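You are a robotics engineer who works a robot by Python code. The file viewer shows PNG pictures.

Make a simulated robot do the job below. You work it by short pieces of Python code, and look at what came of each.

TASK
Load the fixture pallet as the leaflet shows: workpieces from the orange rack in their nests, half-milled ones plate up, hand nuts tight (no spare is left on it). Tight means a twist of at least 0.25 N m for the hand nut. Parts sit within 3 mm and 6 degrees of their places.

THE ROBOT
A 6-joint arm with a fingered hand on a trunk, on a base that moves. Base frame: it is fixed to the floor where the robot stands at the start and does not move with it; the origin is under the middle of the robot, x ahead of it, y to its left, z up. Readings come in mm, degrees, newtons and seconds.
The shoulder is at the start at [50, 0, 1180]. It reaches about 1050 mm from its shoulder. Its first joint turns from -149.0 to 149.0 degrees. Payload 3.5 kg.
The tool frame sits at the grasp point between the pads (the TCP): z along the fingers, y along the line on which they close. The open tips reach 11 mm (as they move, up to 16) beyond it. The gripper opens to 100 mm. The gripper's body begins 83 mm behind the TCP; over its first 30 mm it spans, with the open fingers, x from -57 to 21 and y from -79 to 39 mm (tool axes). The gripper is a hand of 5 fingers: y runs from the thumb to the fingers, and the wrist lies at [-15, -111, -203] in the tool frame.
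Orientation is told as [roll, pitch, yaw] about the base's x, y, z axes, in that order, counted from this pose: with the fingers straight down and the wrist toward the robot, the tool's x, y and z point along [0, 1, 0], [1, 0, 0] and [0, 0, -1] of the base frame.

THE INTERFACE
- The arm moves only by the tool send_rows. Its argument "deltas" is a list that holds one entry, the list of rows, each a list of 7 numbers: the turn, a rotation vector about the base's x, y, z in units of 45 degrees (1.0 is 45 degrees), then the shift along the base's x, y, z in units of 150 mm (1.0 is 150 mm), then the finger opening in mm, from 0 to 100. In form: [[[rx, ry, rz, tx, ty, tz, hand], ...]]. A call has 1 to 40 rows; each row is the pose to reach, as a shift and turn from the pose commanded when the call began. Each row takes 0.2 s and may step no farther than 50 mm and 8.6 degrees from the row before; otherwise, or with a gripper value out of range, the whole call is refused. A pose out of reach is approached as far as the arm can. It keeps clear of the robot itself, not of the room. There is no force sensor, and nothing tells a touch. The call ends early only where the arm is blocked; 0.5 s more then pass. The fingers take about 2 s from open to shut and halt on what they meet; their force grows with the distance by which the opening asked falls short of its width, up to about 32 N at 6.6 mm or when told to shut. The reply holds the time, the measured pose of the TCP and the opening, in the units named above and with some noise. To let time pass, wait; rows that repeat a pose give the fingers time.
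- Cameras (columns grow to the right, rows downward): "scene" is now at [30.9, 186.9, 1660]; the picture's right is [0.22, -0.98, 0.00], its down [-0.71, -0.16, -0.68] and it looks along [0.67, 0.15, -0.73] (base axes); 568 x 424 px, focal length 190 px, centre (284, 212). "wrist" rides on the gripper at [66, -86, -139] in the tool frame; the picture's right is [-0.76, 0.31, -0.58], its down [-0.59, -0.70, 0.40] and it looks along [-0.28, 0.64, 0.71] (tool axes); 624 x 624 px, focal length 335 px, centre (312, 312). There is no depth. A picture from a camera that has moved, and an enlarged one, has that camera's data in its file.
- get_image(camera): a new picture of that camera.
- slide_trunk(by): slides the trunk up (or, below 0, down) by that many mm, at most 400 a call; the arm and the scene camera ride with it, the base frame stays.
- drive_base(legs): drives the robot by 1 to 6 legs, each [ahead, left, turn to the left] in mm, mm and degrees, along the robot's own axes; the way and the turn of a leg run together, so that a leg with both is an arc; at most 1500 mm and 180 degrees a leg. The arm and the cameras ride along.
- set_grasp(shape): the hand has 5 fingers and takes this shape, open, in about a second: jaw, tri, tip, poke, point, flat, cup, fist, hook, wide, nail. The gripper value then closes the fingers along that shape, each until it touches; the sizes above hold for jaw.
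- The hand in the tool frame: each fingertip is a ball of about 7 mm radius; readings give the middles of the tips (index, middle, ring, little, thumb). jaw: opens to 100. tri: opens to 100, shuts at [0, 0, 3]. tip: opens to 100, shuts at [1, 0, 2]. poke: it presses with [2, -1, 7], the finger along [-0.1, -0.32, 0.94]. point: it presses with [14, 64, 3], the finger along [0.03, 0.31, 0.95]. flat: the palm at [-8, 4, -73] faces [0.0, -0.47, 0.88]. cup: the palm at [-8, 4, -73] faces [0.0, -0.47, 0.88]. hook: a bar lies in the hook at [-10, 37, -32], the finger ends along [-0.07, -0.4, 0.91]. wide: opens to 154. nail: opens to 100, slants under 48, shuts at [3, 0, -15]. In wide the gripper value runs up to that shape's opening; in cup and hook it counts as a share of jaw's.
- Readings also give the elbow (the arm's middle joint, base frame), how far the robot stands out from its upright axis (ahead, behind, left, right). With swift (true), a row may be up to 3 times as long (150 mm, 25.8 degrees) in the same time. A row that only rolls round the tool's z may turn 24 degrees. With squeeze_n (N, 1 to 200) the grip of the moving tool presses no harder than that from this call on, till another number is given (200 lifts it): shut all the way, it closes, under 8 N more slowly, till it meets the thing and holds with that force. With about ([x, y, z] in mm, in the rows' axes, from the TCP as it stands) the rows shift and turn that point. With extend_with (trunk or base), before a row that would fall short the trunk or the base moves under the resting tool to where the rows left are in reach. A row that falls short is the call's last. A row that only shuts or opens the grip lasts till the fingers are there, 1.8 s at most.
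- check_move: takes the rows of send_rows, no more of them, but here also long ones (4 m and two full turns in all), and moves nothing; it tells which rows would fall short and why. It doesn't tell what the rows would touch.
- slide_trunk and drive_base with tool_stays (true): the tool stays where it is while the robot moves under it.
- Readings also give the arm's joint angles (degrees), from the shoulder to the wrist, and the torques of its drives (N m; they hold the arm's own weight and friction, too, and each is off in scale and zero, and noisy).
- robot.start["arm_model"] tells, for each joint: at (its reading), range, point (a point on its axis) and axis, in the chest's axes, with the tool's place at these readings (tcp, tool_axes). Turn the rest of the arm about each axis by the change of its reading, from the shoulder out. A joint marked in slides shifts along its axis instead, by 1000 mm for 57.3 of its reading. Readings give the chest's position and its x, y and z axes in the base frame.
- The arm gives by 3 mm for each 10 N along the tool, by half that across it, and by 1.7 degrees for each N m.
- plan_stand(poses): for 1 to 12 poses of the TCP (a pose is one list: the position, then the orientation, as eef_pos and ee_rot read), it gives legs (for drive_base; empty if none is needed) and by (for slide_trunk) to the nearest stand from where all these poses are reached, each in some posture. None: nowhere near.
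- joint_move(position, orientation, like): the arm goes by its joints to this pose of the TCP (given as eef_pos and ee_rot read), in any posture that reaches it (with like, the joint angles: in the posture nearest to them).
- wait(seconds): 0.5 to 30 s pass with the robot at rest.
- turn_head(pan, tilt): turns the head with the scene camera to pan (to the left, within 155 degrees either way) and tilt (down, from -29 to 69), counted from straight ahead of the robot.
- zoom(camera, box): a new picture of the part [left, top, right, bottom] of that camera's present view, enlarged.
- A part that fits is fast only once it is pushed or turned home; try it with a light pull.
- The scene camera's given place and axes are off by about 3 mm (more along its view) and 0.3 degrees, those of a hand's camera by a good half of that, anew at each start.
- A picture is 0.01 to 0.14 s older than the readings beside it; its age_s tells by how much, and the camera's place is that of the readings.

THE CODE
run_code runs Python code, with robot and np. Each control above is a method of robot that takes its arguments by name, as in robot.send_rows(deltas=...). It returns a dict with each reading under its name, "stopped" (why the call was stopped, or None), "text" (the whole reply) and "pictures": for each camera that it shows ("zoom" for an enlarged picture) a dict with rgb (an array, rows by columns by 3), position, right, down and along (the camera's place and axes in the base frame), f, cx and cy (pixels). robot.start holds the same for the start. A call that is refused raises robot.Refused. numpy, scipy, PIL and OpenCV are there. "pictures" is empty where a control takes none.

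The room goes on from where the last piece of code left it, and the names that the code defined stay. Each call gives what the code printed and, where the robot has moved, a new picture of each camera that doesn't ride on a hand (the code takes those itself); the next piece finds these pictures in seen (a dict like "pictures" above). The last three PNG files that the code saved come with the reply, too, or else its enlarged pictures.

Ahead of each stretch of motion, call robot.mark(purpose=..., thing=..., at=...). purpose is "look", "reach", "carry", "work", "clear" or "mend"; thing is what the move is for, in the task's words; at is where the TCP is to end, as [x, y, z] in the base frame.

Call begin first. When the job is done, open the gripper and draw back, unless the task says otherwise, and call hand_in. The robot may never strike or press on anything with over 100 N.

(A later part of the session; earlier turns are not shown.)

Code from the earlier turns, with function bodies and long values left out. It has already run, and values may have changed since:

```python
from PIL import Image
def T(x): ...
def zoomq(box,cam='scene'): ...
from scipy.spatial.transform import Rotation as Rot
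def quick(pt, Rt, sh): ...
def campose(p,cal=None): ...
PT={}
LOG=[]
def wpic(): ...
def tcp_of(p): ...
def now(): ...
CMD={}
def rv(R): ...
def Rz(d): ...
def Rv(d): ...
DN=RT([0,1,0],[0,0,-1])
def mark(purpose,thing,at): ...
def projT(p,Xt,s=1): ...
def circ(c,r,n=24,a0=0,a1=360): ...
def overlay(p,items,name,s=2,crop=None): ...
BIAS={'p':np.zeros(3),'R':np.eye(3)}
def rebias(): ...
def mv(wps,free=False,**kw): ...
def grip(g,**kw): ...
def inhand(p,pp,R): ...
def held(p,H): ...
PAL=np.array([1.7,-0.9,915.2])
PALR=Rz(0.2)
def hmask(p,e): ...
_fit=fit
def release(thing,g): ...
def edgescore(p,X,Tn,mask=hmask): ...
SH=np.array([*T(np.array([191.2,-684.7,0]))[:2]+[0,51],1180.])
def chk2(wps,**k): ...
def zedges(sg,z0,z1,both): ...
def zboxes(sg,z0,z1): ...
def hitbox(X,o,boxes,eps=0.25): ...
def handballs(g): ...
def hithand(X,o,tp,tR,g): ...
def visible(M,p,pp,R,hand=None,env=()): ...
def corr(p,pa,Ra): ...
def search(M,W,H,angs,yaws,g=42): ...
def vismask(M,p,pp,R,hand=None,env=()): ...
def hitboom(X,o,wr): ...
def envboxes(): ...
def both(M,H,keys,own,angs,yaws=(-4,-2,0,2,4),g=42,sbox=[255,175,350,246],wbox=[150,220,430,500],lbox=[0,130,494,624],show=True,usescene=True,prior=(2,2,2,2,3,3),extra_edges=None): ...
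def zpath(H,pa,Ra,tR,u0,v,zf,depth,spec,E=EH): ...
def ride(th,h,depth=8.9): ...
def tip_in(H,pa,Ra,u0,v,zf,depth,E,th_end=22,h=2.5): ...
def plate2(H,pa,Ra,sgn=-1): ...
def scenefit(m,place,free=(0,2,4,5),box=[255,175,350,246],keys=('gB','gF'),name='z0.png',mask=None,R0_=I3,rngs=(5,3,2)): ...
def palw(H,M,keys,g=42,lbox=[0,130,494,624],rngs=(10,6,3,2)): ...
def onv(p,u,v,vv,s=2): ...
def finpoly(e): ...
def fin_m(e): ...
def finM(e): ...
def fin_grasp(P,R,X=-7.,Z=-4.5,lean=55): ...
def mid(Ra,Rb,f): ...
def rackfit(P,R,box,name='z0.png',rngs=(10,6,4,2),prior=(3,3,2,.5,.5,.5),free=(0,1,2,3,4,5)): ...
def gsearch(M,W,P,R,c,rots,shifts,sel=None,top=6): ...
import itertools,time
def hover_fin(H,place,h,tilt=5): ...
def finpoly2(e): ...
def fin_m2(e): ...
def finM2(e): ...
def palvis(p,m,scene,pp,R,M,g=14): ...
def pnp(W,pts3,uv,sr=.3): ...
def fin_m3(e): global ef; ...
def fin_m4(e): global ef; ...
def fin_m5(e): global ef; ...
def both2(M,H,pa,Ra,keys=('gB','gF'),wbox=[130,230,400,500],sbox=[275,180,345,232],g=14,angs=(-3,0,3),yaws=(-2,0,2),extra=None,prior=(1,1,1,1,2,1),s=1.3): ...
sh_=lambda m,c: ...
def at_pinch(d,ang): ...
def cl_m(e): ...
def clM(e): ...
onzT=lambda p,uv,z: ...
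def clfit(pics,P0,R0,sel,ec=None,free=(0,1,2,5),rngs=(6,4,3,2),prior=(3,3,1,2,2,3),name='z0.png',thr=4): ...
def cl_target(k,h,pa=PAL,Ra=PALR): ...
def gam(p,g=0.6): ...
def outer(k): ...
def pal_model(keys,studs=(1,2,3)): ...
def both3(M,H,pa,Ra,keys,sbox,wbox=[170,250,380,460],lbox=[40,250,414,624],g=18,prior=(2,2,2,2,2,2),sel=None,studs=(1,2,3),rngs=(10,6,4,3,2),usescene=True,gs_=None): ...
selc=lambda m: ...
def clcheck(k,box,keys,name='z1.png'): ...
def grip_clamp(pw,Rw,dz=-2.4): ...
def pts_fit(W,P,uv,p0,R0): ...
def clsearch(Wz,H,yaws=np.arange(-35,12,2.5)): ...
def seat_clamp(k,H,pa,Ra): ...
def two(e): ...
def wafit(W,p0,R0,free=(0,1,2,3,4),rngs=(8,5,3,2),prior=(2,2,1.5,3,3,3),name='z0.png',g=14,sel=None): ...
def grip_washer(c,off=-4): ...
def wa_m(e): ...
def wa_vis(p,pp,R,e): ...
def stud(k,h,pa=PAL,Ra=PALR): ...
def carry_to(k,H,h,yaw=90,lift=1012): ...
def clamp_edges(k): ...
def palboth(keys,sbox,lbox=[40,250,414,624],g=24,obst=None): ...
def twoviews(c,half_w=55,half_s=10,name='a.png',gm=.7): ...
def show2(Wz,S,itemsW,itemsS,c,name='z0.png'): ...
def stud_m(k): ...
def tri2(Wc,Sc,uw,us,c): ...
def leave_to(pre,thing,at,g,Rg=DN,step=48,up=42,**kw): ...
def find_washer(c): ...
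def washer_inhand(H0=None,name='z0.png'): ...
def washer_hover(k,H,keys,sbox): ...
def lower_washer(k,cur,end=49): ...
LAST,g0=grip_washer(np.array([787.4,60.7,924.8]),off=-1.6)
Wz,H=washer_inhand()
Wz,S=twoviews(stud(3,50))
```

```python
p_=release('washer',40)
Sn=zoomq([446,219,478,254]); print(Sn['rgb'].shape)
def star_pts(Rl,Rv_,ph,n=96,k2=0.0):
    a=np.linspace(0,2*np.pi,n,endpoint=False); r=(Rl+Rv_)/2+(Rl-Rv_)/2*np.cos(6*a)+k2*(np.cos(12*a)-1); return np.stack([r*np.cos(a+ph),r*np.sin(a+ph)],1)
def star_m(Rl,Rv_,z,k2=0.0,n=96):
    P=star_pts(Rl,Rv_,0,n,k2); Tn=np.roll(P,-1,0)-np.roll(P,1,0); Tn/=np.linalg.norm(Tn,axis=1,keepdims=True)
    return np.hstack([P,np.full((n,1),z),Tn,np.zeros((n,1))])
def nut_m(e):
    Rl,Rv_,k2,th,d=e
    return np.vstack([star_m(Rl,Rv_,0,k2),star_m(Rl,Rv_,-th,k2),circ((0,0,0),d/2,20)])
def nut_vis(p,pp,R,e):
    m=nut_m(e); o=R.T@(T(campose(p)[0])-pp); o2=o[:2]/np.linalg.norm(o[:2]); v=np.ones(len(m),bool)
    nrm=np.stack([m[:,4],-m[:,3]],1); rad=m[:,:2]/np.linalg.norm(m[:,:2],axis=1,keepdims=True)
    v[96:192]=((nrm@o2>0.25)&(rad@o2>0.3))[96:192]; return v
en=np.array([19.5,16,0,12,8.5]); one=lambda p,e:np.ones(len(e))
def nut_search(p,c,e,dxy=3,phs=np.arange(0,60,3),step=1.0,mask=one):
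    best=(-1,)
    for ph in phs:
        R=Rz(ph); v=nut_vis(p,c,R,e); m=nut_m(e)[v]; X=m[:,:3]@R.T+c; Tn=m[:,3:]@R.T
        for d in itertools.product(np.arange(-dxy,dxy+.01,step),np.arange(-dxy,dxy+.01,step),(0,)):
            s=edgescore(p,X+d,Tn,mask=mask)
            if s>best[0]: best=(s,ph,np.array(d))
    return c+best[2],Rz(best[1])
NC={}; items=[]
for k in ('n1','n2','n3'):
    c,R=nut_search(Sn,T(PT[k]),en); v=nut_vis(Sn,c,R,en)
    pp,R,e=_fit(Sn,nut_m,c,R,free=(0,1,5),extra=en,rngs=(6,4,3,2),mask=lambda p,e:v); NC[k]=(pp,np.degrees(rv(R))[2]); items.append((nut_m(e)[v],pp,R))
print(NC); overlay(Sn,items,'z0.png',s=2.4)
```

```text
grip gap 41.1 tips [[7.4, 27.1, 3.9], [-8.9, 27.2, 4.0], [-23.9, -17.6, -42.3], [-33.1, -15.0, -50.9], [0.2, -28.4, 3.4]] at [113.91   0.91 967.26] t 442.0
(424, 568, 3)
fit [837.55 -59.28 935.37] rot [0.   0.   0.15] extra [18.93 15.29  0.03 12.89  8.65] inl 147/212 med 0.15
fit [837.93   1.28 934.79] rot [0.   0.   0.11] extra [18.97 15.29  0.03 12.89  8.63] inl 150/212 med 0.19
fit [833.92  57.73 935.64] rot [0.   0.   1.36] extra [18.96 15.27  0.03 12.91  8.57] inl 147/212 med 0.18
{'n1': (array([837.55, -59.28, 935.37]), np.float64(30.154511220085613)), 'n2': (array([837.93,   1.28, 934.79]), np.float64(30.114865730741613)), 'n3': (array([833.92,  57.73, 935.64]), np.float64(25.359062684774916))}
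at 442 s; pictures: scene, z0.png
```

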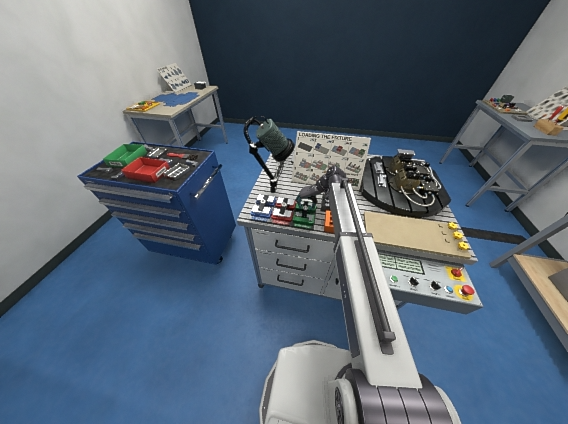

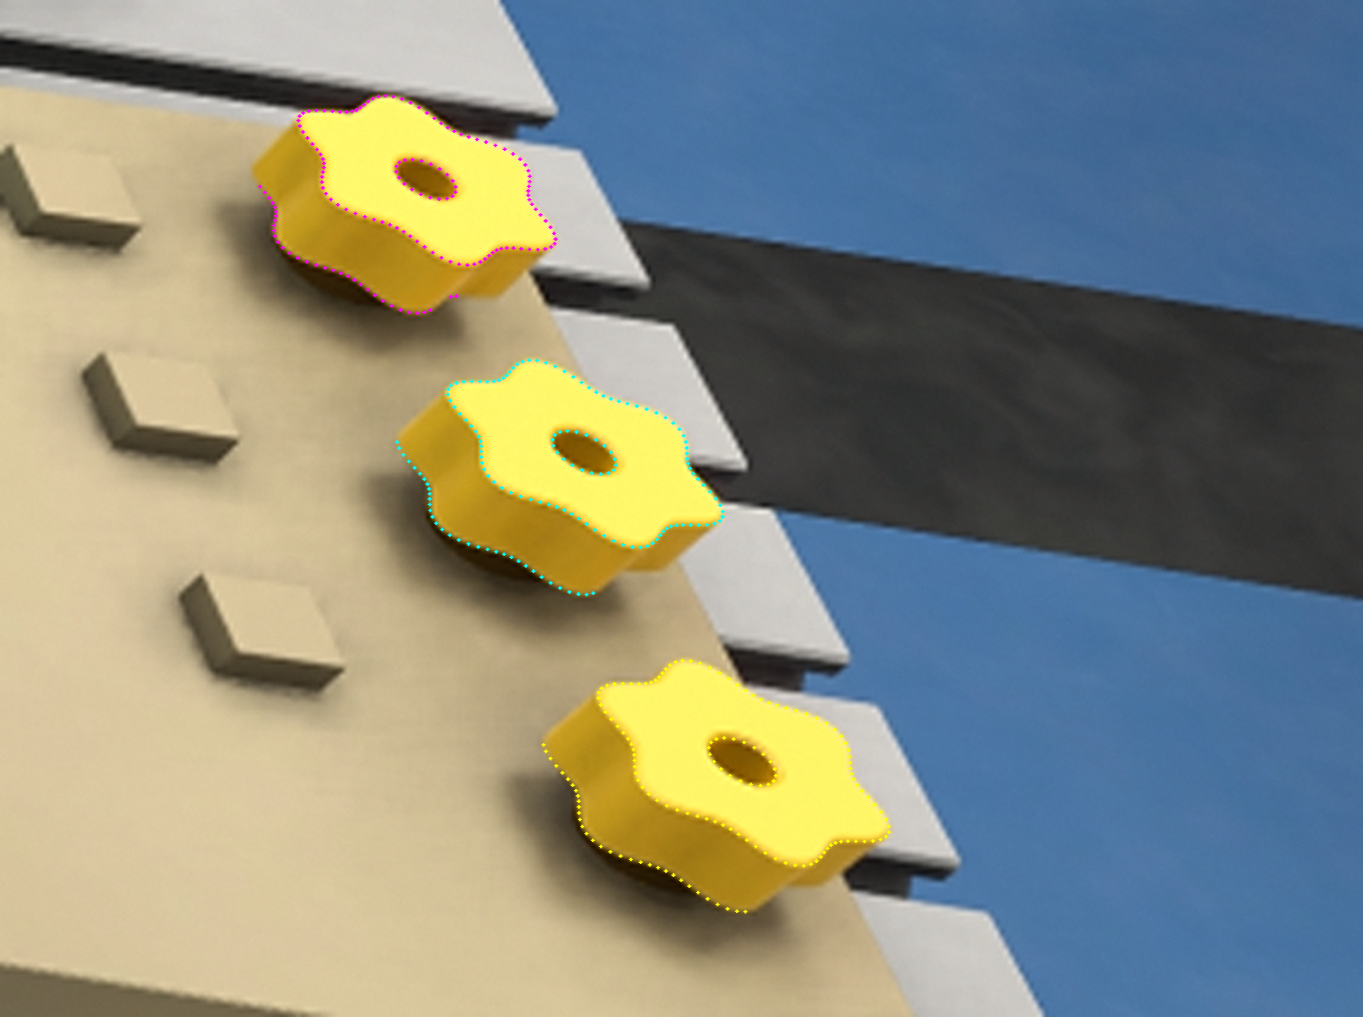

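```python
en=np.array([18.95,15.28,0.03,12.9,8.62]); NM=nut_m(en)
Rg=Rz(-30)@DN
leave_to(NC['n1'][0]+[0,0,33],'hand nut',NC['n1'][0]+[0,0,-1],47,Rg=Rg)
S=zoomq([280,196,320,226]); Image.fromarray(S['rgb']).resize((1136,848),Image.LANCZOS).save('z1.png')
def tipmask(W,X,extra=0.5):
    t,tR=tcp_of(W); o=T(campose(W)[0]); f=np.array(LAST['fingertips']); v=np.ones(len(X),bool); d=o-X; d/=np.linalg.norm(d,axis=1,keepdims=True)
    for i,r_,dy in ((0,7.5,0.42),(1,7.5,0.42),(4,9.5,-0.45)):
        for k in range(6):
            c=t+tR@(f[i]+np.array([0,dy*min(k*6,24),-k*6])); w=c-X; s=np.clip((w*d).sum(1),0,None); v&=np.linalg.norm(w-s[:,None]*d,axis=1)>r_+extra+0.5*k*(i==4)
    return v
def find_nut(c,ph,name='z0.png'):
    q=projT(wpic(),c+[0,0,-5]); Wz=zoomq([int(q[0]-70),int(q[1]-70),int(q[0]+70),int(q[1]+70)],'wrist')
    c2,R=nut_search(Wz,c,en,dxy=4,phs=[ph]); v=nut_vis(Wz,c2,R,en)&tipmask(Wz,NM[:,:3]@R.T+c2)
    pp,R,_=_fit(Wz,NM,c2,R,free=(0,1,2,5),rngs=(8,5,3,2),prior=(4,4,3,1,1,2),mask=lambda p,e:v&hmask(p,e))
    overlay(gam(Wz,.8),[(NM[v],pp,R)],name,s=1.4); return Wz,pp,R
Wz,pw,Rw=find_nut(NC['n1'][0]+[0,0,1.5],NC['n1'][1])
```

```text
[array([704.,  91.,  85.]), array([694.,  93.,  84.]), array([579.,  93.,  68.]), array([559.,  92.,  56.]), array([655.,  91.,  54.]), array([686.,  89.,  53.])]
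(23, 'every row is in reach')
at [ 122.65   -1.03 1008.81] miss [ 0.45  0.54 -0.22] rot miss [ 0.11 -0.18  0.31] gap 40.7 q [-9.1, 92.7, 0.0, 12.3, 36.5, -84.7, -78.5] t 443.1
at [838.82 -58.94 969.19] miss [1.27 0.34 0.81] rot miss [ 0.29 -0.1   0.34] gap 46.4 q [41.0, 89.3, 0.0, 11.8, 8.9, -52.8, -14.6] t 448.1
[[8.8, 29.5, 4.0], [-8.7, 29.6, 4.3], [-23.7, -15.6, -40.4], [-33.3, -16.2, -49.1], [-0.3, -31.0, 3.3]]
fit [838.46 -58.03 935.8 ] rot [0.   0.   0.06] extra [] inl 130/212 med 0.33
at 448 s; pictures: scene, z1.png, z0.png
```

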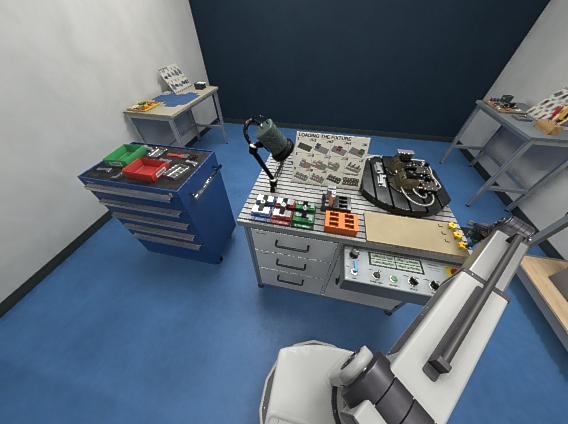

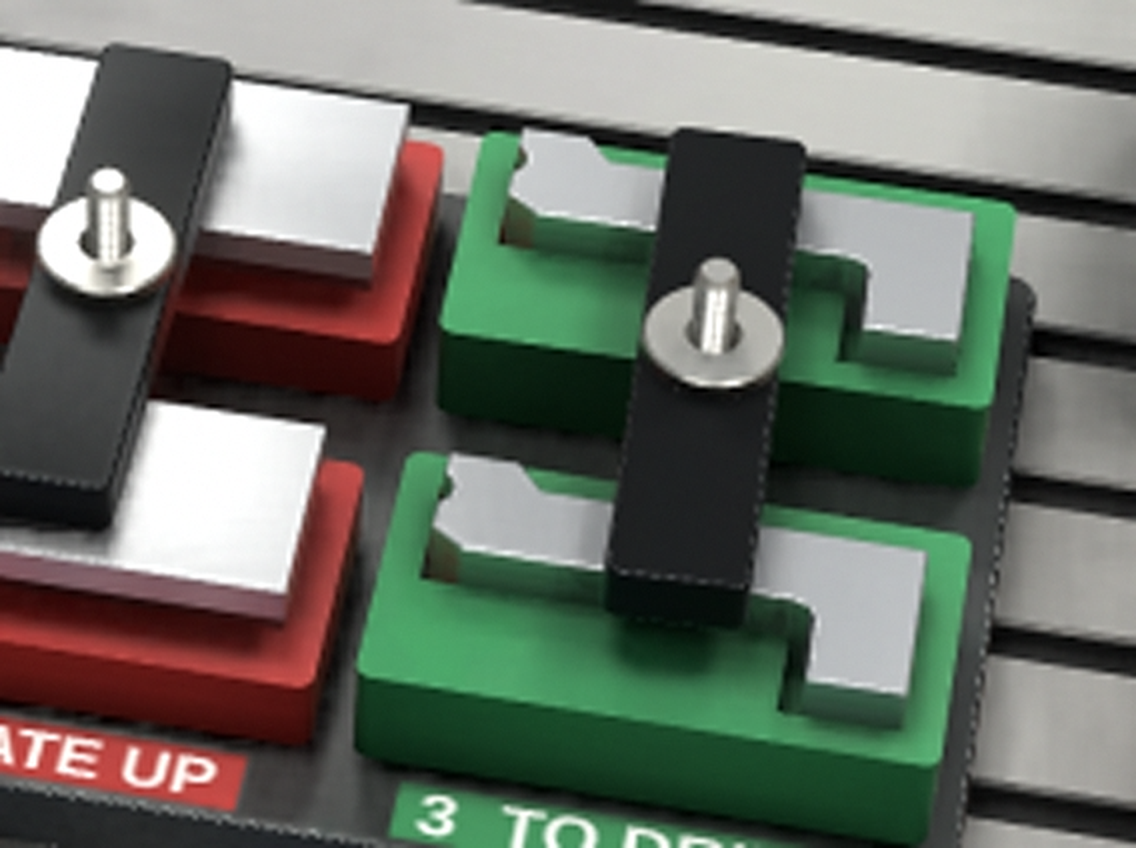

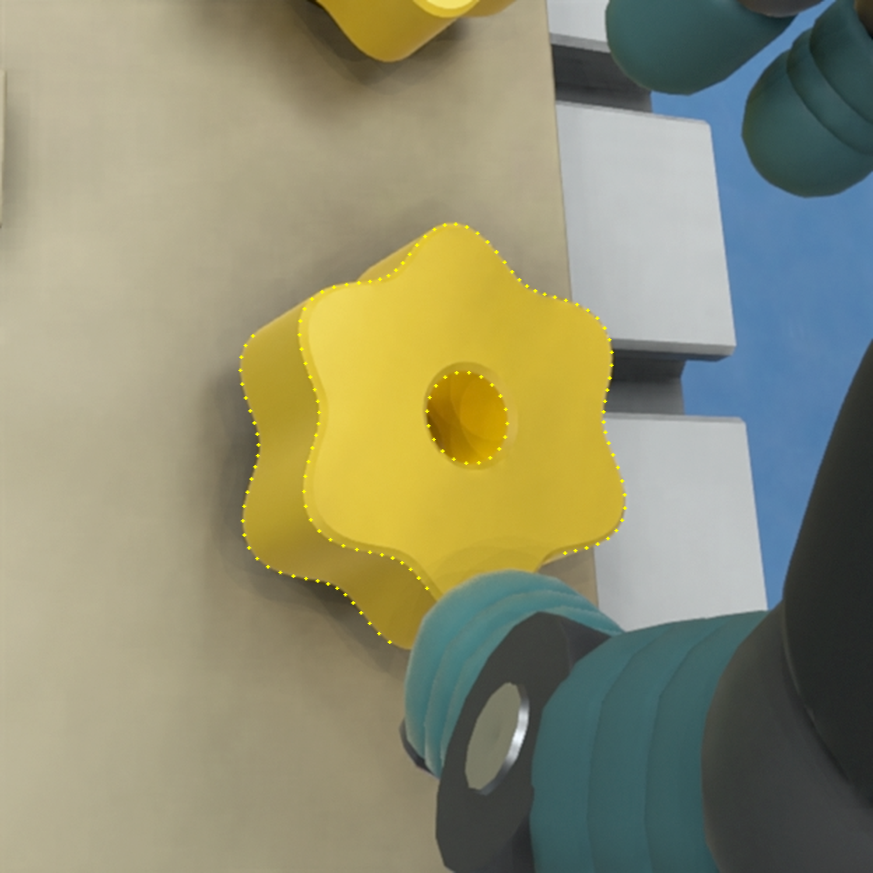

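```python
def nut_inhand(H,name='z0.png',box=[230,300,390,460],phs=np.arange(-15,16,3),dxy=3,prior=(2,2,1.5,3,3,3)):
    Wz=zoomq(box,'wrist'); c,R0=held(Wz,H); ph0=np.degrees(np.arctan2(R0[1,0],R0[0,0])); v0=tipmask(Wz,NM[:,:3]@R0.T+c)
    c2,R=nut_search(Wz,c,en,dxy=dxy,phs=ph0+np.array(phs),step=0.75); v=nut_vis(Wz,c2,R,en)&tipmask(Wz,NM[:,:3]@R.T+c2)
    pp,R,_=_fit(Wz,NM,c2,R,rngs=(8,5,3,2),prior=prior,mask=lambda p,e:v&hmask(p,e),verbose=False); H=inhand(Wz,pp,R)
    tips=np.array(LAST['fingertips'])[[0,1,4]]; print('H',H[0],'tips',[(H[1].T@(q-H[0])).round(1) for q in tips],'ZYX',Rot.from_matrix(R).as_euler('ZYX',degrees=True))
    if name: overlay(gam(Wz,.8),[(NM[v],pp,R)],name,s=1.4)
    return Wz,H,v
def grip_nut(pw,Rw,yaw,k):
    global LAST
    rebias(); Rg=Rz(yaw)@DN; g0=pw+[0,0,-2.6]-Rg[:,1]*0.8
    mv([(g0+[0,0,14],Rg,None,12),(g0,Rg,None,7)],ease=False); print(LAST['joint torques'],LOG[-2][0]['joint torques'],LAST['fingertips'])
    grip(0,squeeze_n=12); r=robot.wait(seconds=0.8); print(r['finger_gap'],r['fingertips'])
    H=(Rg.T@(pw-g0),Rg.T@Rw)
    mark('carry','hand nut',stud(k,83))
    mv([(g0+[0,0,8],None,0,4),(g0+[-10,0,32],None,0,12)],ease=False); print(LAST['fingertips'])
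    return nut_inhand(H)
Wz,H,v=grip_nut(pw,Rw,-30,1)
```

```text
at [837.75 -58.39 932.14] miss [-0.31  0.33 -1.06] rot miss [-0.09 -0.12 -0.2 ] gap 46.4 q [40.8, 86.3, 0.0, 11.9, 8.3, -50.0, -14.1] t 449.3
[0.32, 19.04, 1.7, -2.13, 0.23, 0.55, 0.01] [-0.22, 19.85, 1.58, 0.1, 0.14, 0.49, 0.12] [[8.8, 29.5, 4.0], [-8.7, 29.6, 4.3], [-23.7, -15.6, -40.4], [-33.3, -16.2, -49.1], [-0.3, -31.0, 3.3]]
grip gap 32.4 tips [[9.6, 22.5, 4.3], [-9.2, 22.3, 4.1], [-23.3, -18.1, -45.6], [-30.6, -17.2, -54.6], [-0.1, -23.0, 3.7]] at [837.67 -58.63 932.02] t 450.8
30.9 [[9.6, 22.5, 4.3], [-9.2, 22.3, 4.1], [-23.4, -20.0, -53.5], [-32.2, -17.5, -61.6], [-0.1, -23.0, 3.7]]
at [826.23 -58.95 964.68] miss [-1.82 -0.23 -0.52] rot miss [-0.15  0.3  -0.2 ] gap 30.9 q [40.2, 89.1, 0.0, 11.4, 7.8, -52.9, -12.9] t 452.9
[[9.6, 22.5, 4.3], [-9.2, 22.3, 4.1], [-23.4, -20.0, -53.5], [-31.3, -17.2, -62.4], [-0.1, -23.0, 3.7]]
H [-0.02  2.32 -2.81] tips [array([12.7, 18.5, -6.9]), array([21.9,  2. , -7. ]), array([-22. , -12.5,  -6.6])] ZYX [30.12 -0.05 -1.04]
at 453 s; pictures: scene, z0.png
```

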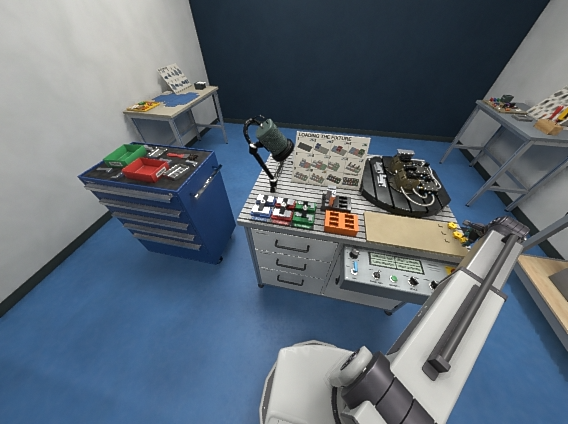

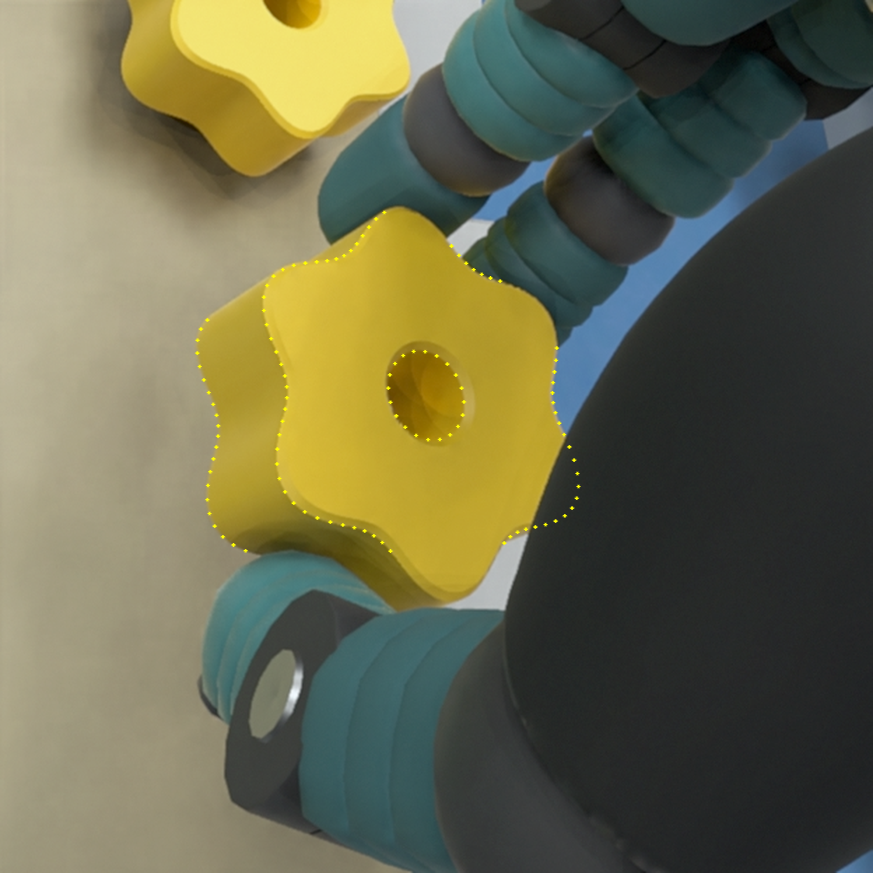

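```python
def carry_nut(k,H,h=93,yaw=90,lift=1028):
    rebias(); t_=CMD['p']+BIAS['p']; Rn=BIAS['R']@CMD['R']; tRh=Rz(yaw)@DN; th=stud(k,h)-tRh@H[0]
    f=lambda a:t_[0]+(th[0]-t_[0])*a
    wps=[(t_+[-55,-3,22],None,0),([f(.36),-38,lift-16],mid(Rn,tRh,.33),0),([f(.7),-26,lift],mid(Rn,tRh,.68),0),(th+[42,-4,12],mid(Rn,tRh,.96),0),(th,tRh,0,20)]
    print([np.round(quick(np.array(w[0],float),w[1] if w[1] is not None else Rn,SH)) for w in wps]); c_=chk2([(np.array(w[0],float)-BIAS['p'],)+w[1:] for w in wps],step=42); print(c_)
    if 'every' in c_[1]: mv(wps,step=42); print(LAST['fingertips'])
carry_nut(1,H)
def hub_m(r,z0=-13.5,z1=-22.8): return np.vstack([circ((0,0,z1),r,32)])
def nut_hover(k,H,keys,sbox,hub=True):
    pa,Ra,ps_,Rs_=palboth(keys,sbox,g=34,obst=(np.array([-19,-19,-22.]),np.array([19,19,4.])))
    Wz,H,v=nut_inhand(H,name=None,box=[200,290,390,480]); pw,Rw=held(Wz,H); _,S=twoviews(stud(k,75))
    Wc=corr(Wz,pa,Ra); Sc=corr(S,ps_,Rs_); Q=PALR@Ra.T; p1=PAL+Q@(pw-pa); R1=Q@Rw; o=T(campose(Wc)[0]); d=(p1-o)/np.linalg.norm(p1-o)
    vs=nut_vis(Sc,p1,R1,en)&tipmask_s(Sc,NM[:,:3]@R1.T+p1); m=NM[vs]
    best=max([(edgescore(Sc,m[:,:3]@R1.T+p1+d*s,m[:,3:]@R1.T,mask=one),s) for s in np.arange(-4,4.01,.2)])
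    p2,R2,_=_fit([Wc,Sc],NM,p1+d*best[1],R1,rngs=(4,3,2),prior=(2,2,2,2,2,2),mask=lambda p,e:(v&hmask(p,e)) if p is Wc else vs,verbose=False)
    print('wrist only',PALR.T@(p1-PAL),'along ray',best[1],'both',PALR.T@(p2-PAL),'ZYX',Rot.from_matrix(PALR.T@R2).as_euler('ZYX',degrees=True),'axis',PALR.T@R2[:,2],'bottom',PALR.T@(p2+R2[:,2]*-22.8-PAL))
    sm=np.vstack([circ(((k-2)*111.8,0,62.9),3,16),circ(((k-2)*111.8,0,45.5),4,16),circ(((k-2)*111.8,0,45.5),12.1,30),clamp_edges(k)])
    show2(Wc,Sc,[(np.vstack([NM[v],hub_m(12)]),p2,R2),(sm,PAL,PALR)],[(np.vstack([NM[vs],hub_m(12)]),p2,R2),(sm,PAL,PALR)],p1-[0,0,15])
    return inhand(Wz,pa+Q.T@(p2-PAL),Q.T@R2),pa,Ra,PALR.T@(p2-PAL),PALR.T@R2
def tipmask_s(S,X):
    t,tR=now(); o=T(campose(S)[0]); f=np.array(LAST['fingertips']); v=np.ones(len(X),bool); d=o-X; d/=np.linalg.norm(d,axis=1,keepdims=True)
    for i,r_,dy in ((0,7.5,0.42),(1,7.5,0.42),(4,9.5,-0.45)):
        for k in range(6):
            c=t+tR@(f[i]+np.array([0,dy*min(k*6,24),-k*6])); w=c-X; s=np.clip((w*d).sum(1),0,None); v&=np.linalg.norm(w-s[:,None]*d,axis=1)>r_+0.5
    return v
H,pa,Ra,cur,curR=nut_hover(1,H,('bF','bB','rF','rB'),[235,175,305,227])
```

```text
[array([643.,  91.,  55.]), array([565.,  94.,  62.]), array([602.,  95.,  69.]), array([742.,  93.,  76.]), array([771.,  92.,  76.])]
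(25, 'every row is in reach')
at [-107.62   -1.77 1006.09] miss [ 0.16 -0.46  0.7 ] rot miss [-0.21 -0.18  0.09] gap 31.8 q [-26.2, 92.1, 0.0, 16.7, 34.0, -76.7, -67.5] t 459.0
[[8.8, 21.7, 2.9], [-9.2, 22.3, 4.1], [-23.6, -18.5, -55.0], [-31.3, -17.2, -62.4], [-0.4, -23.9, 3.0]]
pal [-0.75 -0.72  2.3 ] [-0.25  0.14  0.06] scene [-0.24  1.03  0.  ]
H [-0.62  2.   -3.  ] tips [array([12.8, 17.7, -5.9]), array([21.9,  2.1, -7.2]), array([-22.9, -12.1,  -5.9])] ZYX [151.66   0.1    0.13]
wrist only [-110.8     0.58   91.3 ] along ray -2.3999999999999986 both [-109.56   -0.27   93.25] ZYX [151.07   1.17  -0.5 ] axis [-0.02  0.    1.  ] bottom [-109.06   -0.32   70.45]
at 459 s; pictures: scene, z0.png
```

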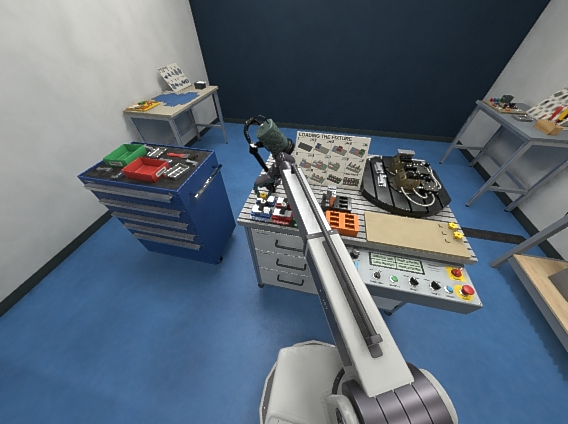

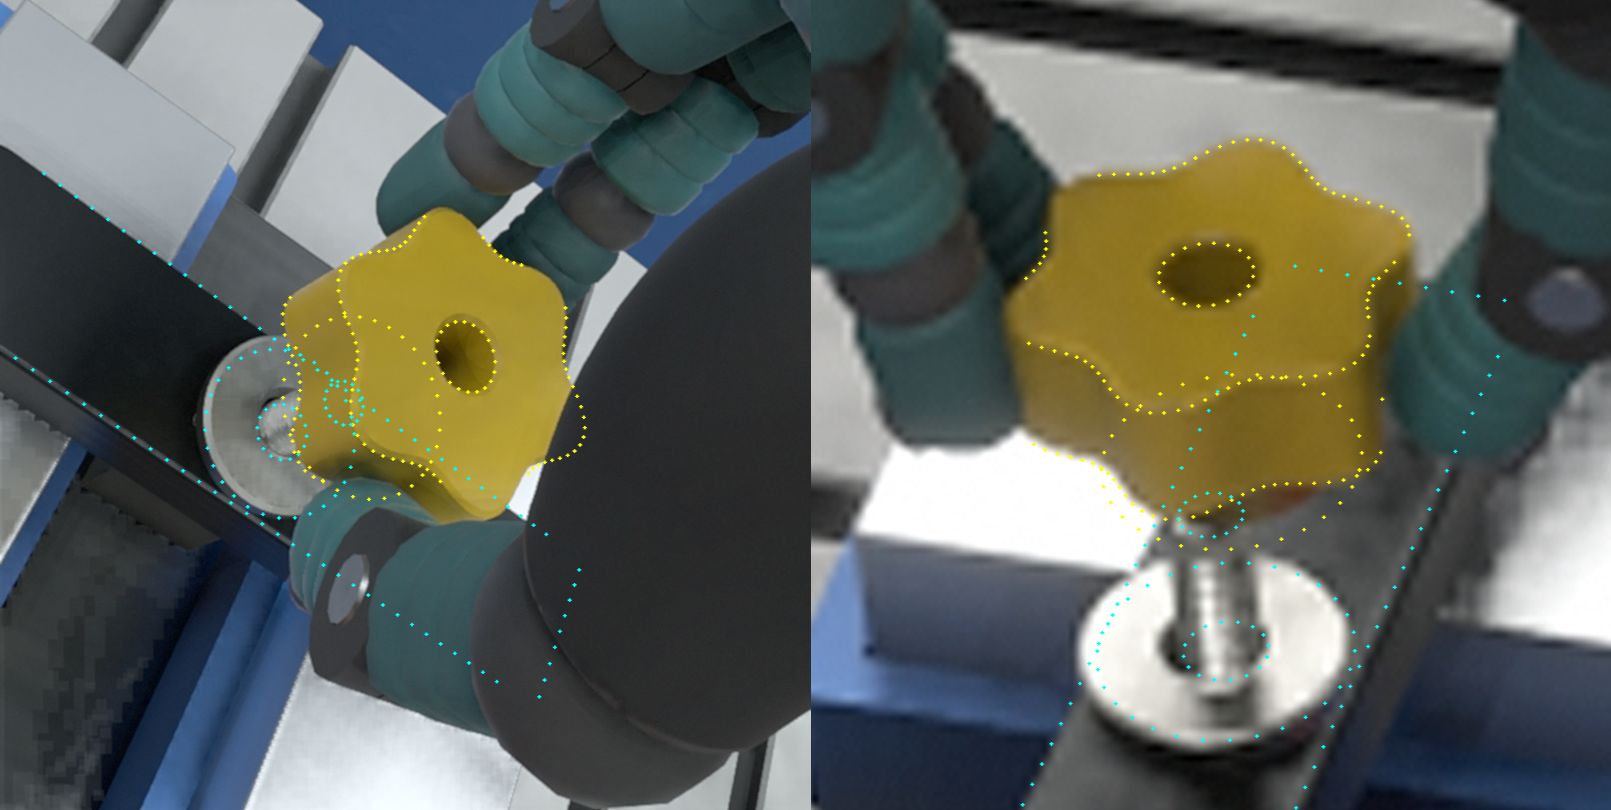

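```python
rebias(); t_,tR_=now(); tR1=Rv(0.8)@tR_
d=np.array([-112.1-cur[0],-cur[1]+0.1,0]); z=lambda h:t_+d+[0,0,h-cur[2]]
mv([(z(89.5),tR1,None,2),(z(88.5),tR1,None,1),(z(83.5),tR1,None,2)],ease=False); print(LAST['joint torques'],LOG[-2][0]['joint torques'],LAST['fingertips'])
H,pa,Ra,cur,curR=nut_hover(1,H,('bF','bB','rF','rB'),[235,175,305,227])
```

```text
at [-110.63   -0.59  995.7 ] miss [-0.48  0.81 -0.64] rot miss [-0.05 -0.35 -0.05] gap 32.0 q [-26.2, 91.4, 0.0, 16.8, 34.5, -76.0, -67.9] t 461.3
[-0.28, 22.12, 1.56, 1.33, 0.78, 0.1, 0.16] [-0.16, 21.96, 1.66, 1.95, 0.77, -0.03, 0.12] [[8.8, 21.7, 2.9], [-9.2, 22.3, 4.1], [-23.6, -18.5, -55.0], [-31.3, -17.2, -62.4], [-0.4, -23.9, 3.0]]
pal [-1.3  -0.03  0.68] [-0.2   0.19  0.02] scene [-0.27  1.07  0.  ]
H [-0.27  1.87 -3.13] tips [array([12.9, 17.6, -6.1]), array([22.2,  2.2, -7.3]), array([-22.4, -12.7,  -6.1])] ZYX [150.83  -0.24   0.43]
wrist only [-113.16    0.76   82.59] along ray -2.1999999999999984 both [-112.02    0.03   84.32] ZYX [150.41   0.75  -0.14] axis [-0.01  0.    1.  ] bottom [-111.73   -0.08   61.52]
at 461 s; pictures: scene, z0.png
```

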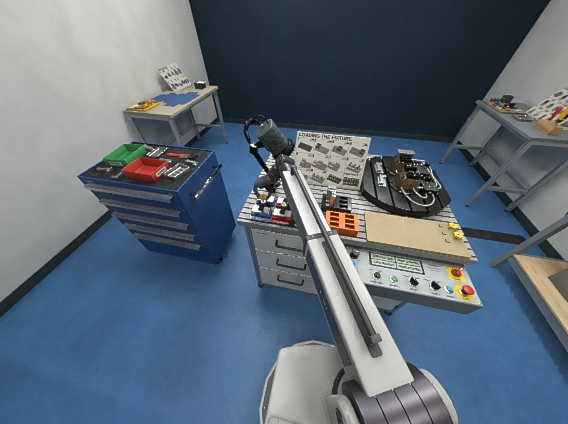

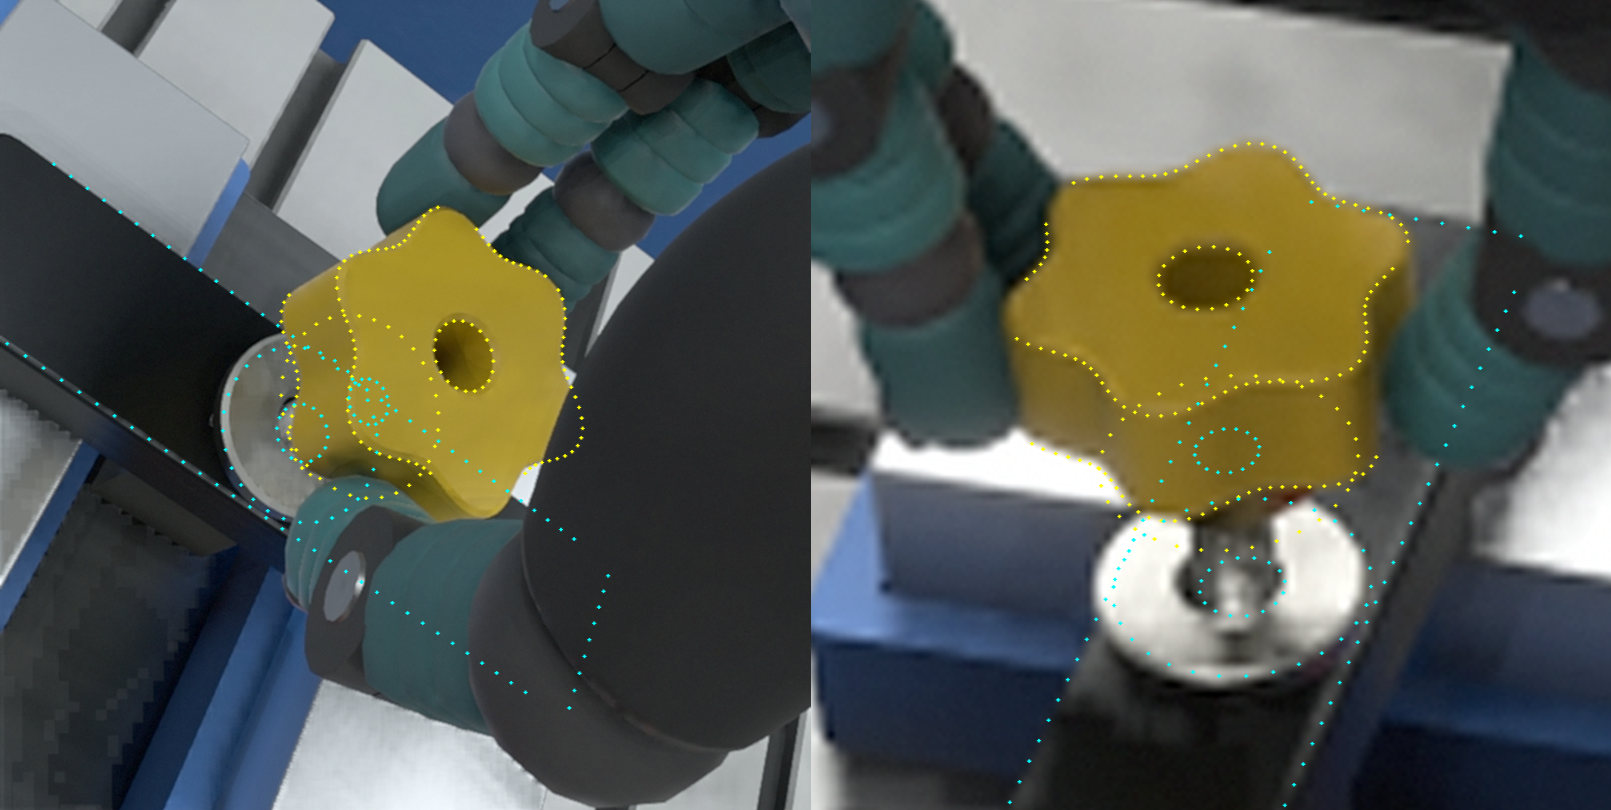

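```python
rebias(); t_,tR_=now()
mv([(t_+[-0.1,0,-4.5],None,None,1.6)],ease=False); print(LAST['joint torques'],LOG[-2][0]['joint torques'],LAST['fingertips'])
H,pa,Ra,cur,curR=nut_hover(1,H,('bF','bB','rF','rB'),[235,175,305,227])
```

```text
at [-108.23   -2.    990.87] miss [ 2.5  -1.4  -0.34] rot miss [ 0.01 -0.1   0.13] gap 32.0 q [-26.2, 91.1, 0.0, 16.8, 34.5, -75.7, -68.1] t 462.3
[0.51, 21.26, 1.71, 0.48, 0.66, -0.05, 0.07] [-0.28, 22.12, 1.56, 1.33, 0.78, 0.1, 0.16] [[8.3, 22.1, 3.1], [-8.5, 21.2, 4.3], [-23.6, -18.5, -55.0], [-31.3, -17.2, -62.4], [-0.4, -23.9, 3.0]]
pal [ 0.83 -1.18  0.22] [-0.14  0.05  0.13] scene [-0.23  1.01  0.  ]
H [ 0.03  1.71 -3.1 ] tips [array([13.6, 17.2, -6.4]), array([21.1,  2.2, -7.5]), array([-22.1, -13.1,  -5.9])] ZYX [150.51  -0.23   0.84]
wrist only [-112.54    0.51   78.44] along ray -1.799999999999998 both [-111.54   -0.12   79.98] ZYX [149.89   0.52   0.04] axis [-0.01  0.01  1.  ] bottom [-111.37   -0.24   57.19]
at 462 s; pictures: scene, z0.png
```

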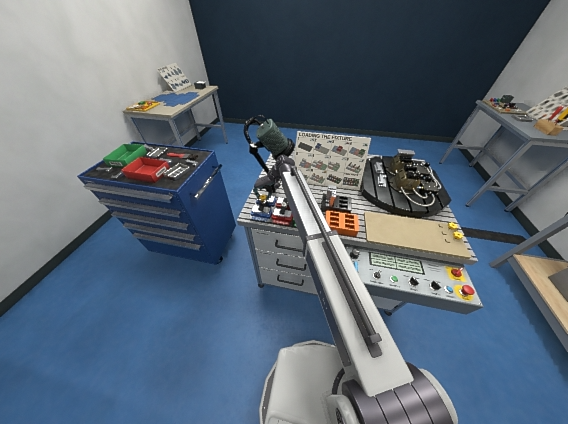

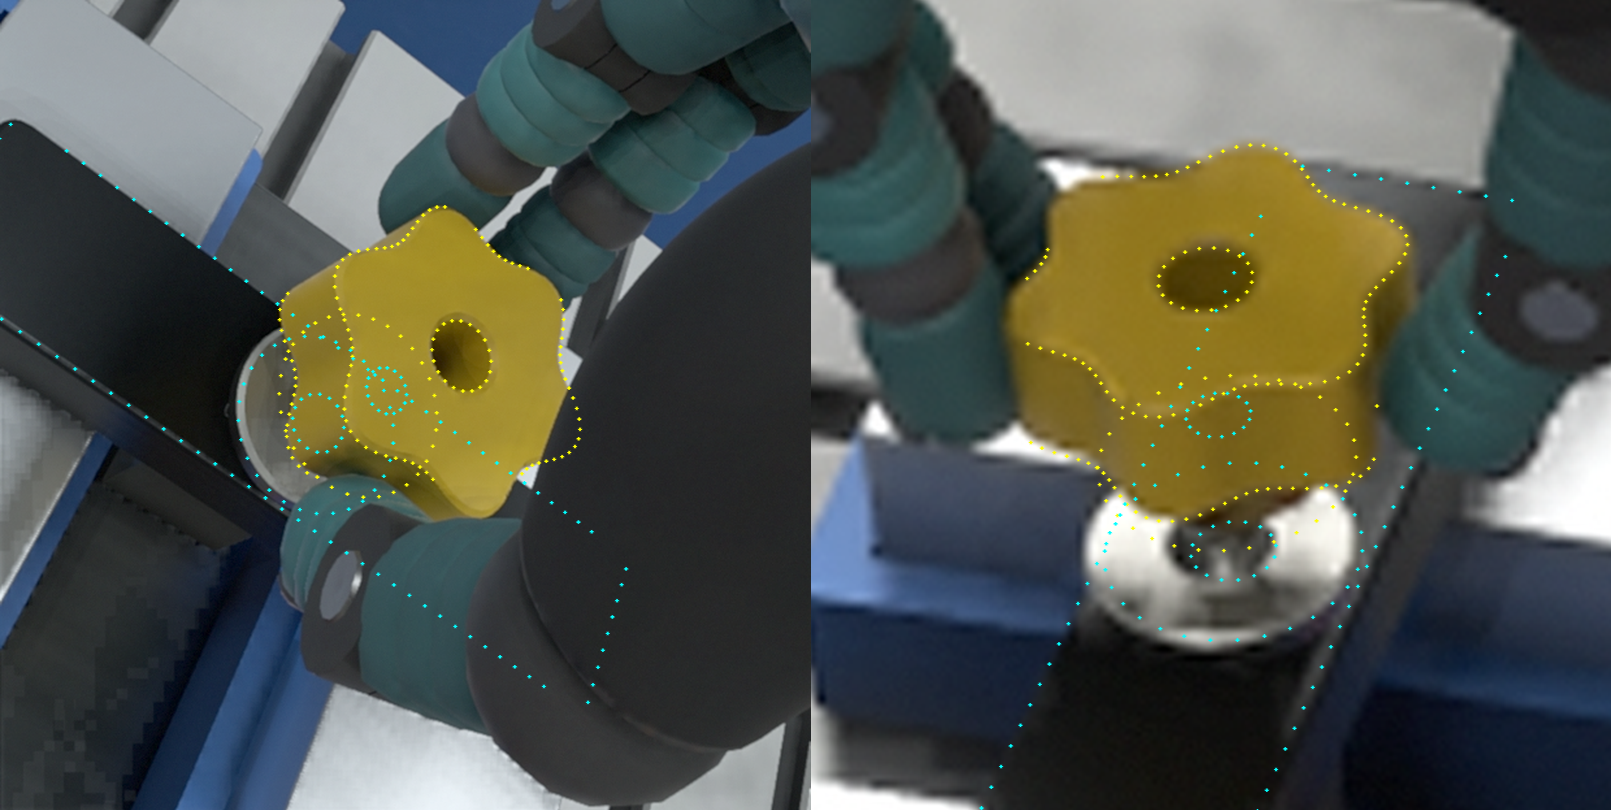

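```python
rebias(); t_,tR_=now()
mv([(t_+[-0.2,0.1,-5],None,None,1.7)],ease=False); print(LAST['joint torques'],LOG[-2][0]['joint torques'],LAST['fingertips'])
H,pa,Ra,cur,curR=nut_hover(1,H,('bF','bB','rF','rB'),[235,175,305,227])
```

```text
at [-108.9    -1.15  986.54] miss [-0.46  0.74  0.67] rot miss [ 0.05  0.01 -0.08] gap 32.0 q [-26.2, 90.7, 0.0, 16.8, 34.6, -75.4, -68.3] t 463.3
[-0.06, 21.34, 1.92, 0.29, 0.71, 0.03, 0.09] [0.51, 21.26, 1.71, 0.48, 0.66, -0.05, 0.07] [[8.3, 22.1, 3.1], [-8.5, 21.2, 4.3], [-23.6, -18.5, -55.0], [-31.3, -17.2, -62.4], [-0.4, -23.9, 3.0]]
pal [ 0.51 -0.05  0.86] [-0.12  0.05  0.07] scene [-0.17  1.07  0.  ]
H [-0.25  1.66 -3.24] tips [array([14. , 17.1, -6.5]), array([21.1,  1.8, -7.6]), array([-22.5, -12.2,  -6.1])] ZYX [151.98  -0.14   0.9 ]
wrist only [-112.83    0.42   73.61] along ray -1.3999999999999977 both [-111.86   -0.21   75.09] ZYX [151.34   0.65   0.21] axis [-0.01  0.01  1.  ] bottom [-111.68   -0.41   52.29]
at 463 s; pictures: scene, z0.png
```

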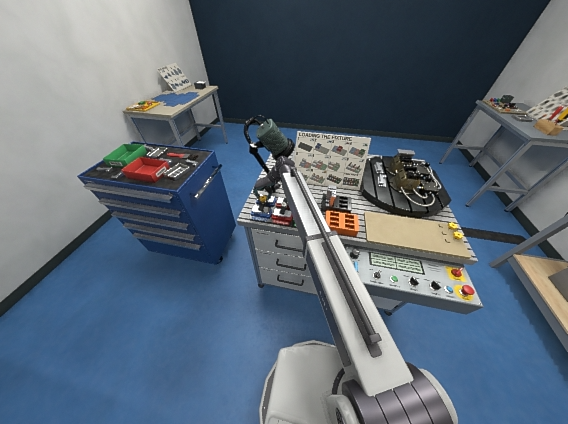

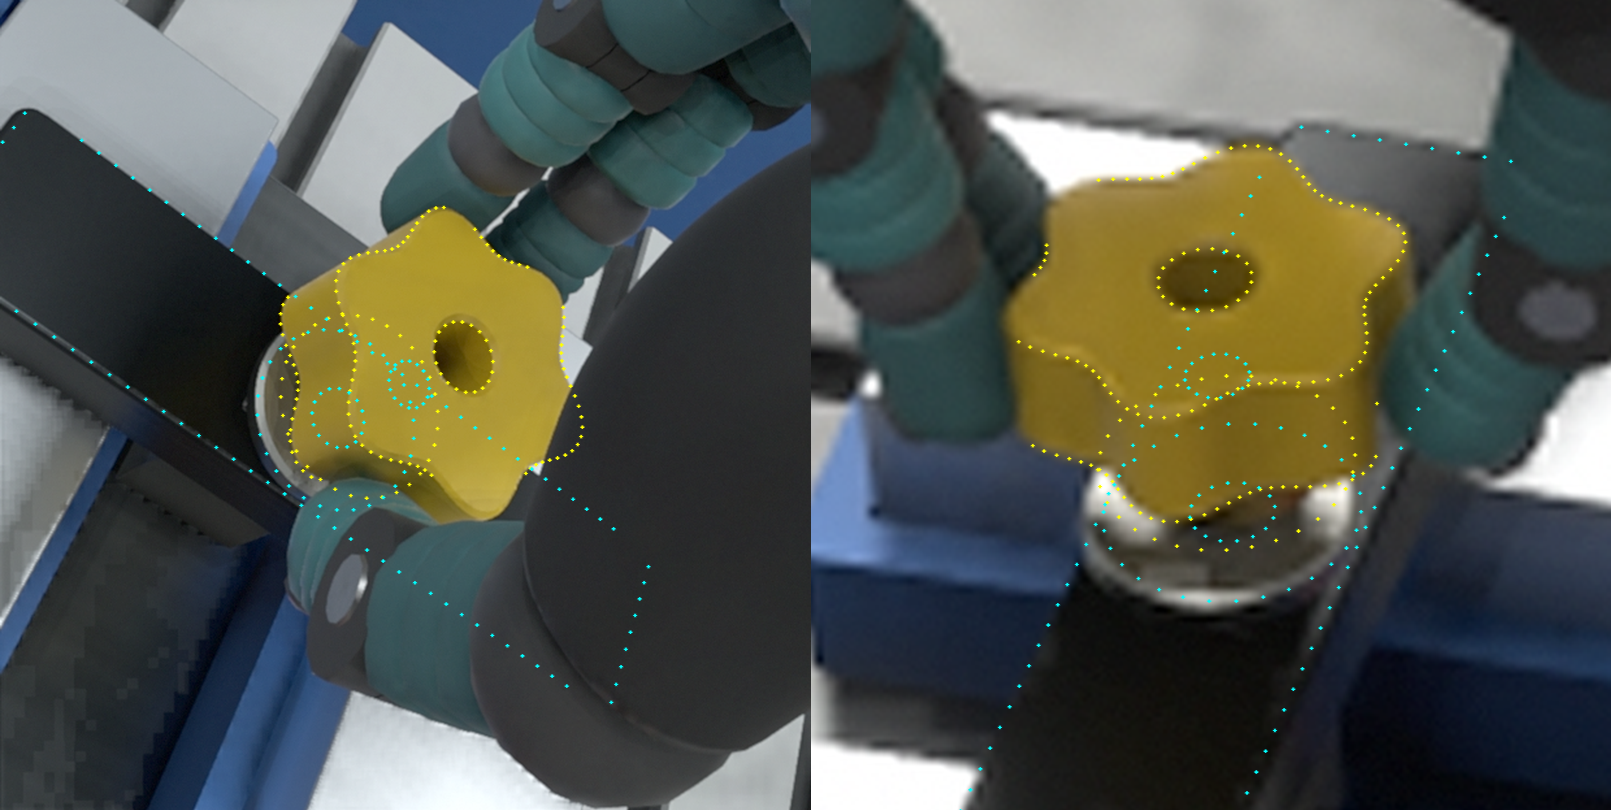

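```python
rebias(); t_,tR_=now()
mv([(t_+[0,0.1,-4],None,None,1.4)],ease=False); print(LAST['joint torques'],LOG[-2][0]['joint torques'],LAST['fingertips'])
H,pa,Ra,cur,curR=nut_hover(1,H,('bF','bB','rF','rB'),[235,175,305,227])
```

```text
at [-111.31   -2.53  985.11] miss [-2.41 -1.48  2.57] rot miss [0.   0.18 0.06] gap 31.8 q [-26.3, 90.5, 0.0, 16.8, 34.6, -75.2, -68.4] t 464.1
[0.35, 17.24, 1.83, 0.43, 0.28, -0.15, 0.04] [-0.06, 21.34, 1.92, 0.29, 0.71, 0.03, 0.09] [[8.3, 22.1, 3.1], [-8.5, 21.2, 4.3], [-23.6, -18.5, -55.0], [-31.3, -17.2, -62.4], [-0.4, -23.9, 3.0]]
pal [-1.62 -1.24  1.22] [-0.17  0.18  0.16] scene [-0.27  1.05  0.  ]
H [-0.17  1.67 -3.91] tips [array([14. , 17.1, -7.1]), array([21.1,  1.8, -8.3]), array([-22.5, -12.2,  -6.8])] ZYX [152.12  -0.43   0.37]
wrist only [-113.26    0.29   72.24] along ray -1.9999999999999982 both [-112.26   -0.33   73.76] ZYX [151.33   0.38  -0.51] axis [-0.01 -0.    1.  ] bottom [-112.03   -0.23   50.96]
at 464 s; pictures: scene, z0.png
```

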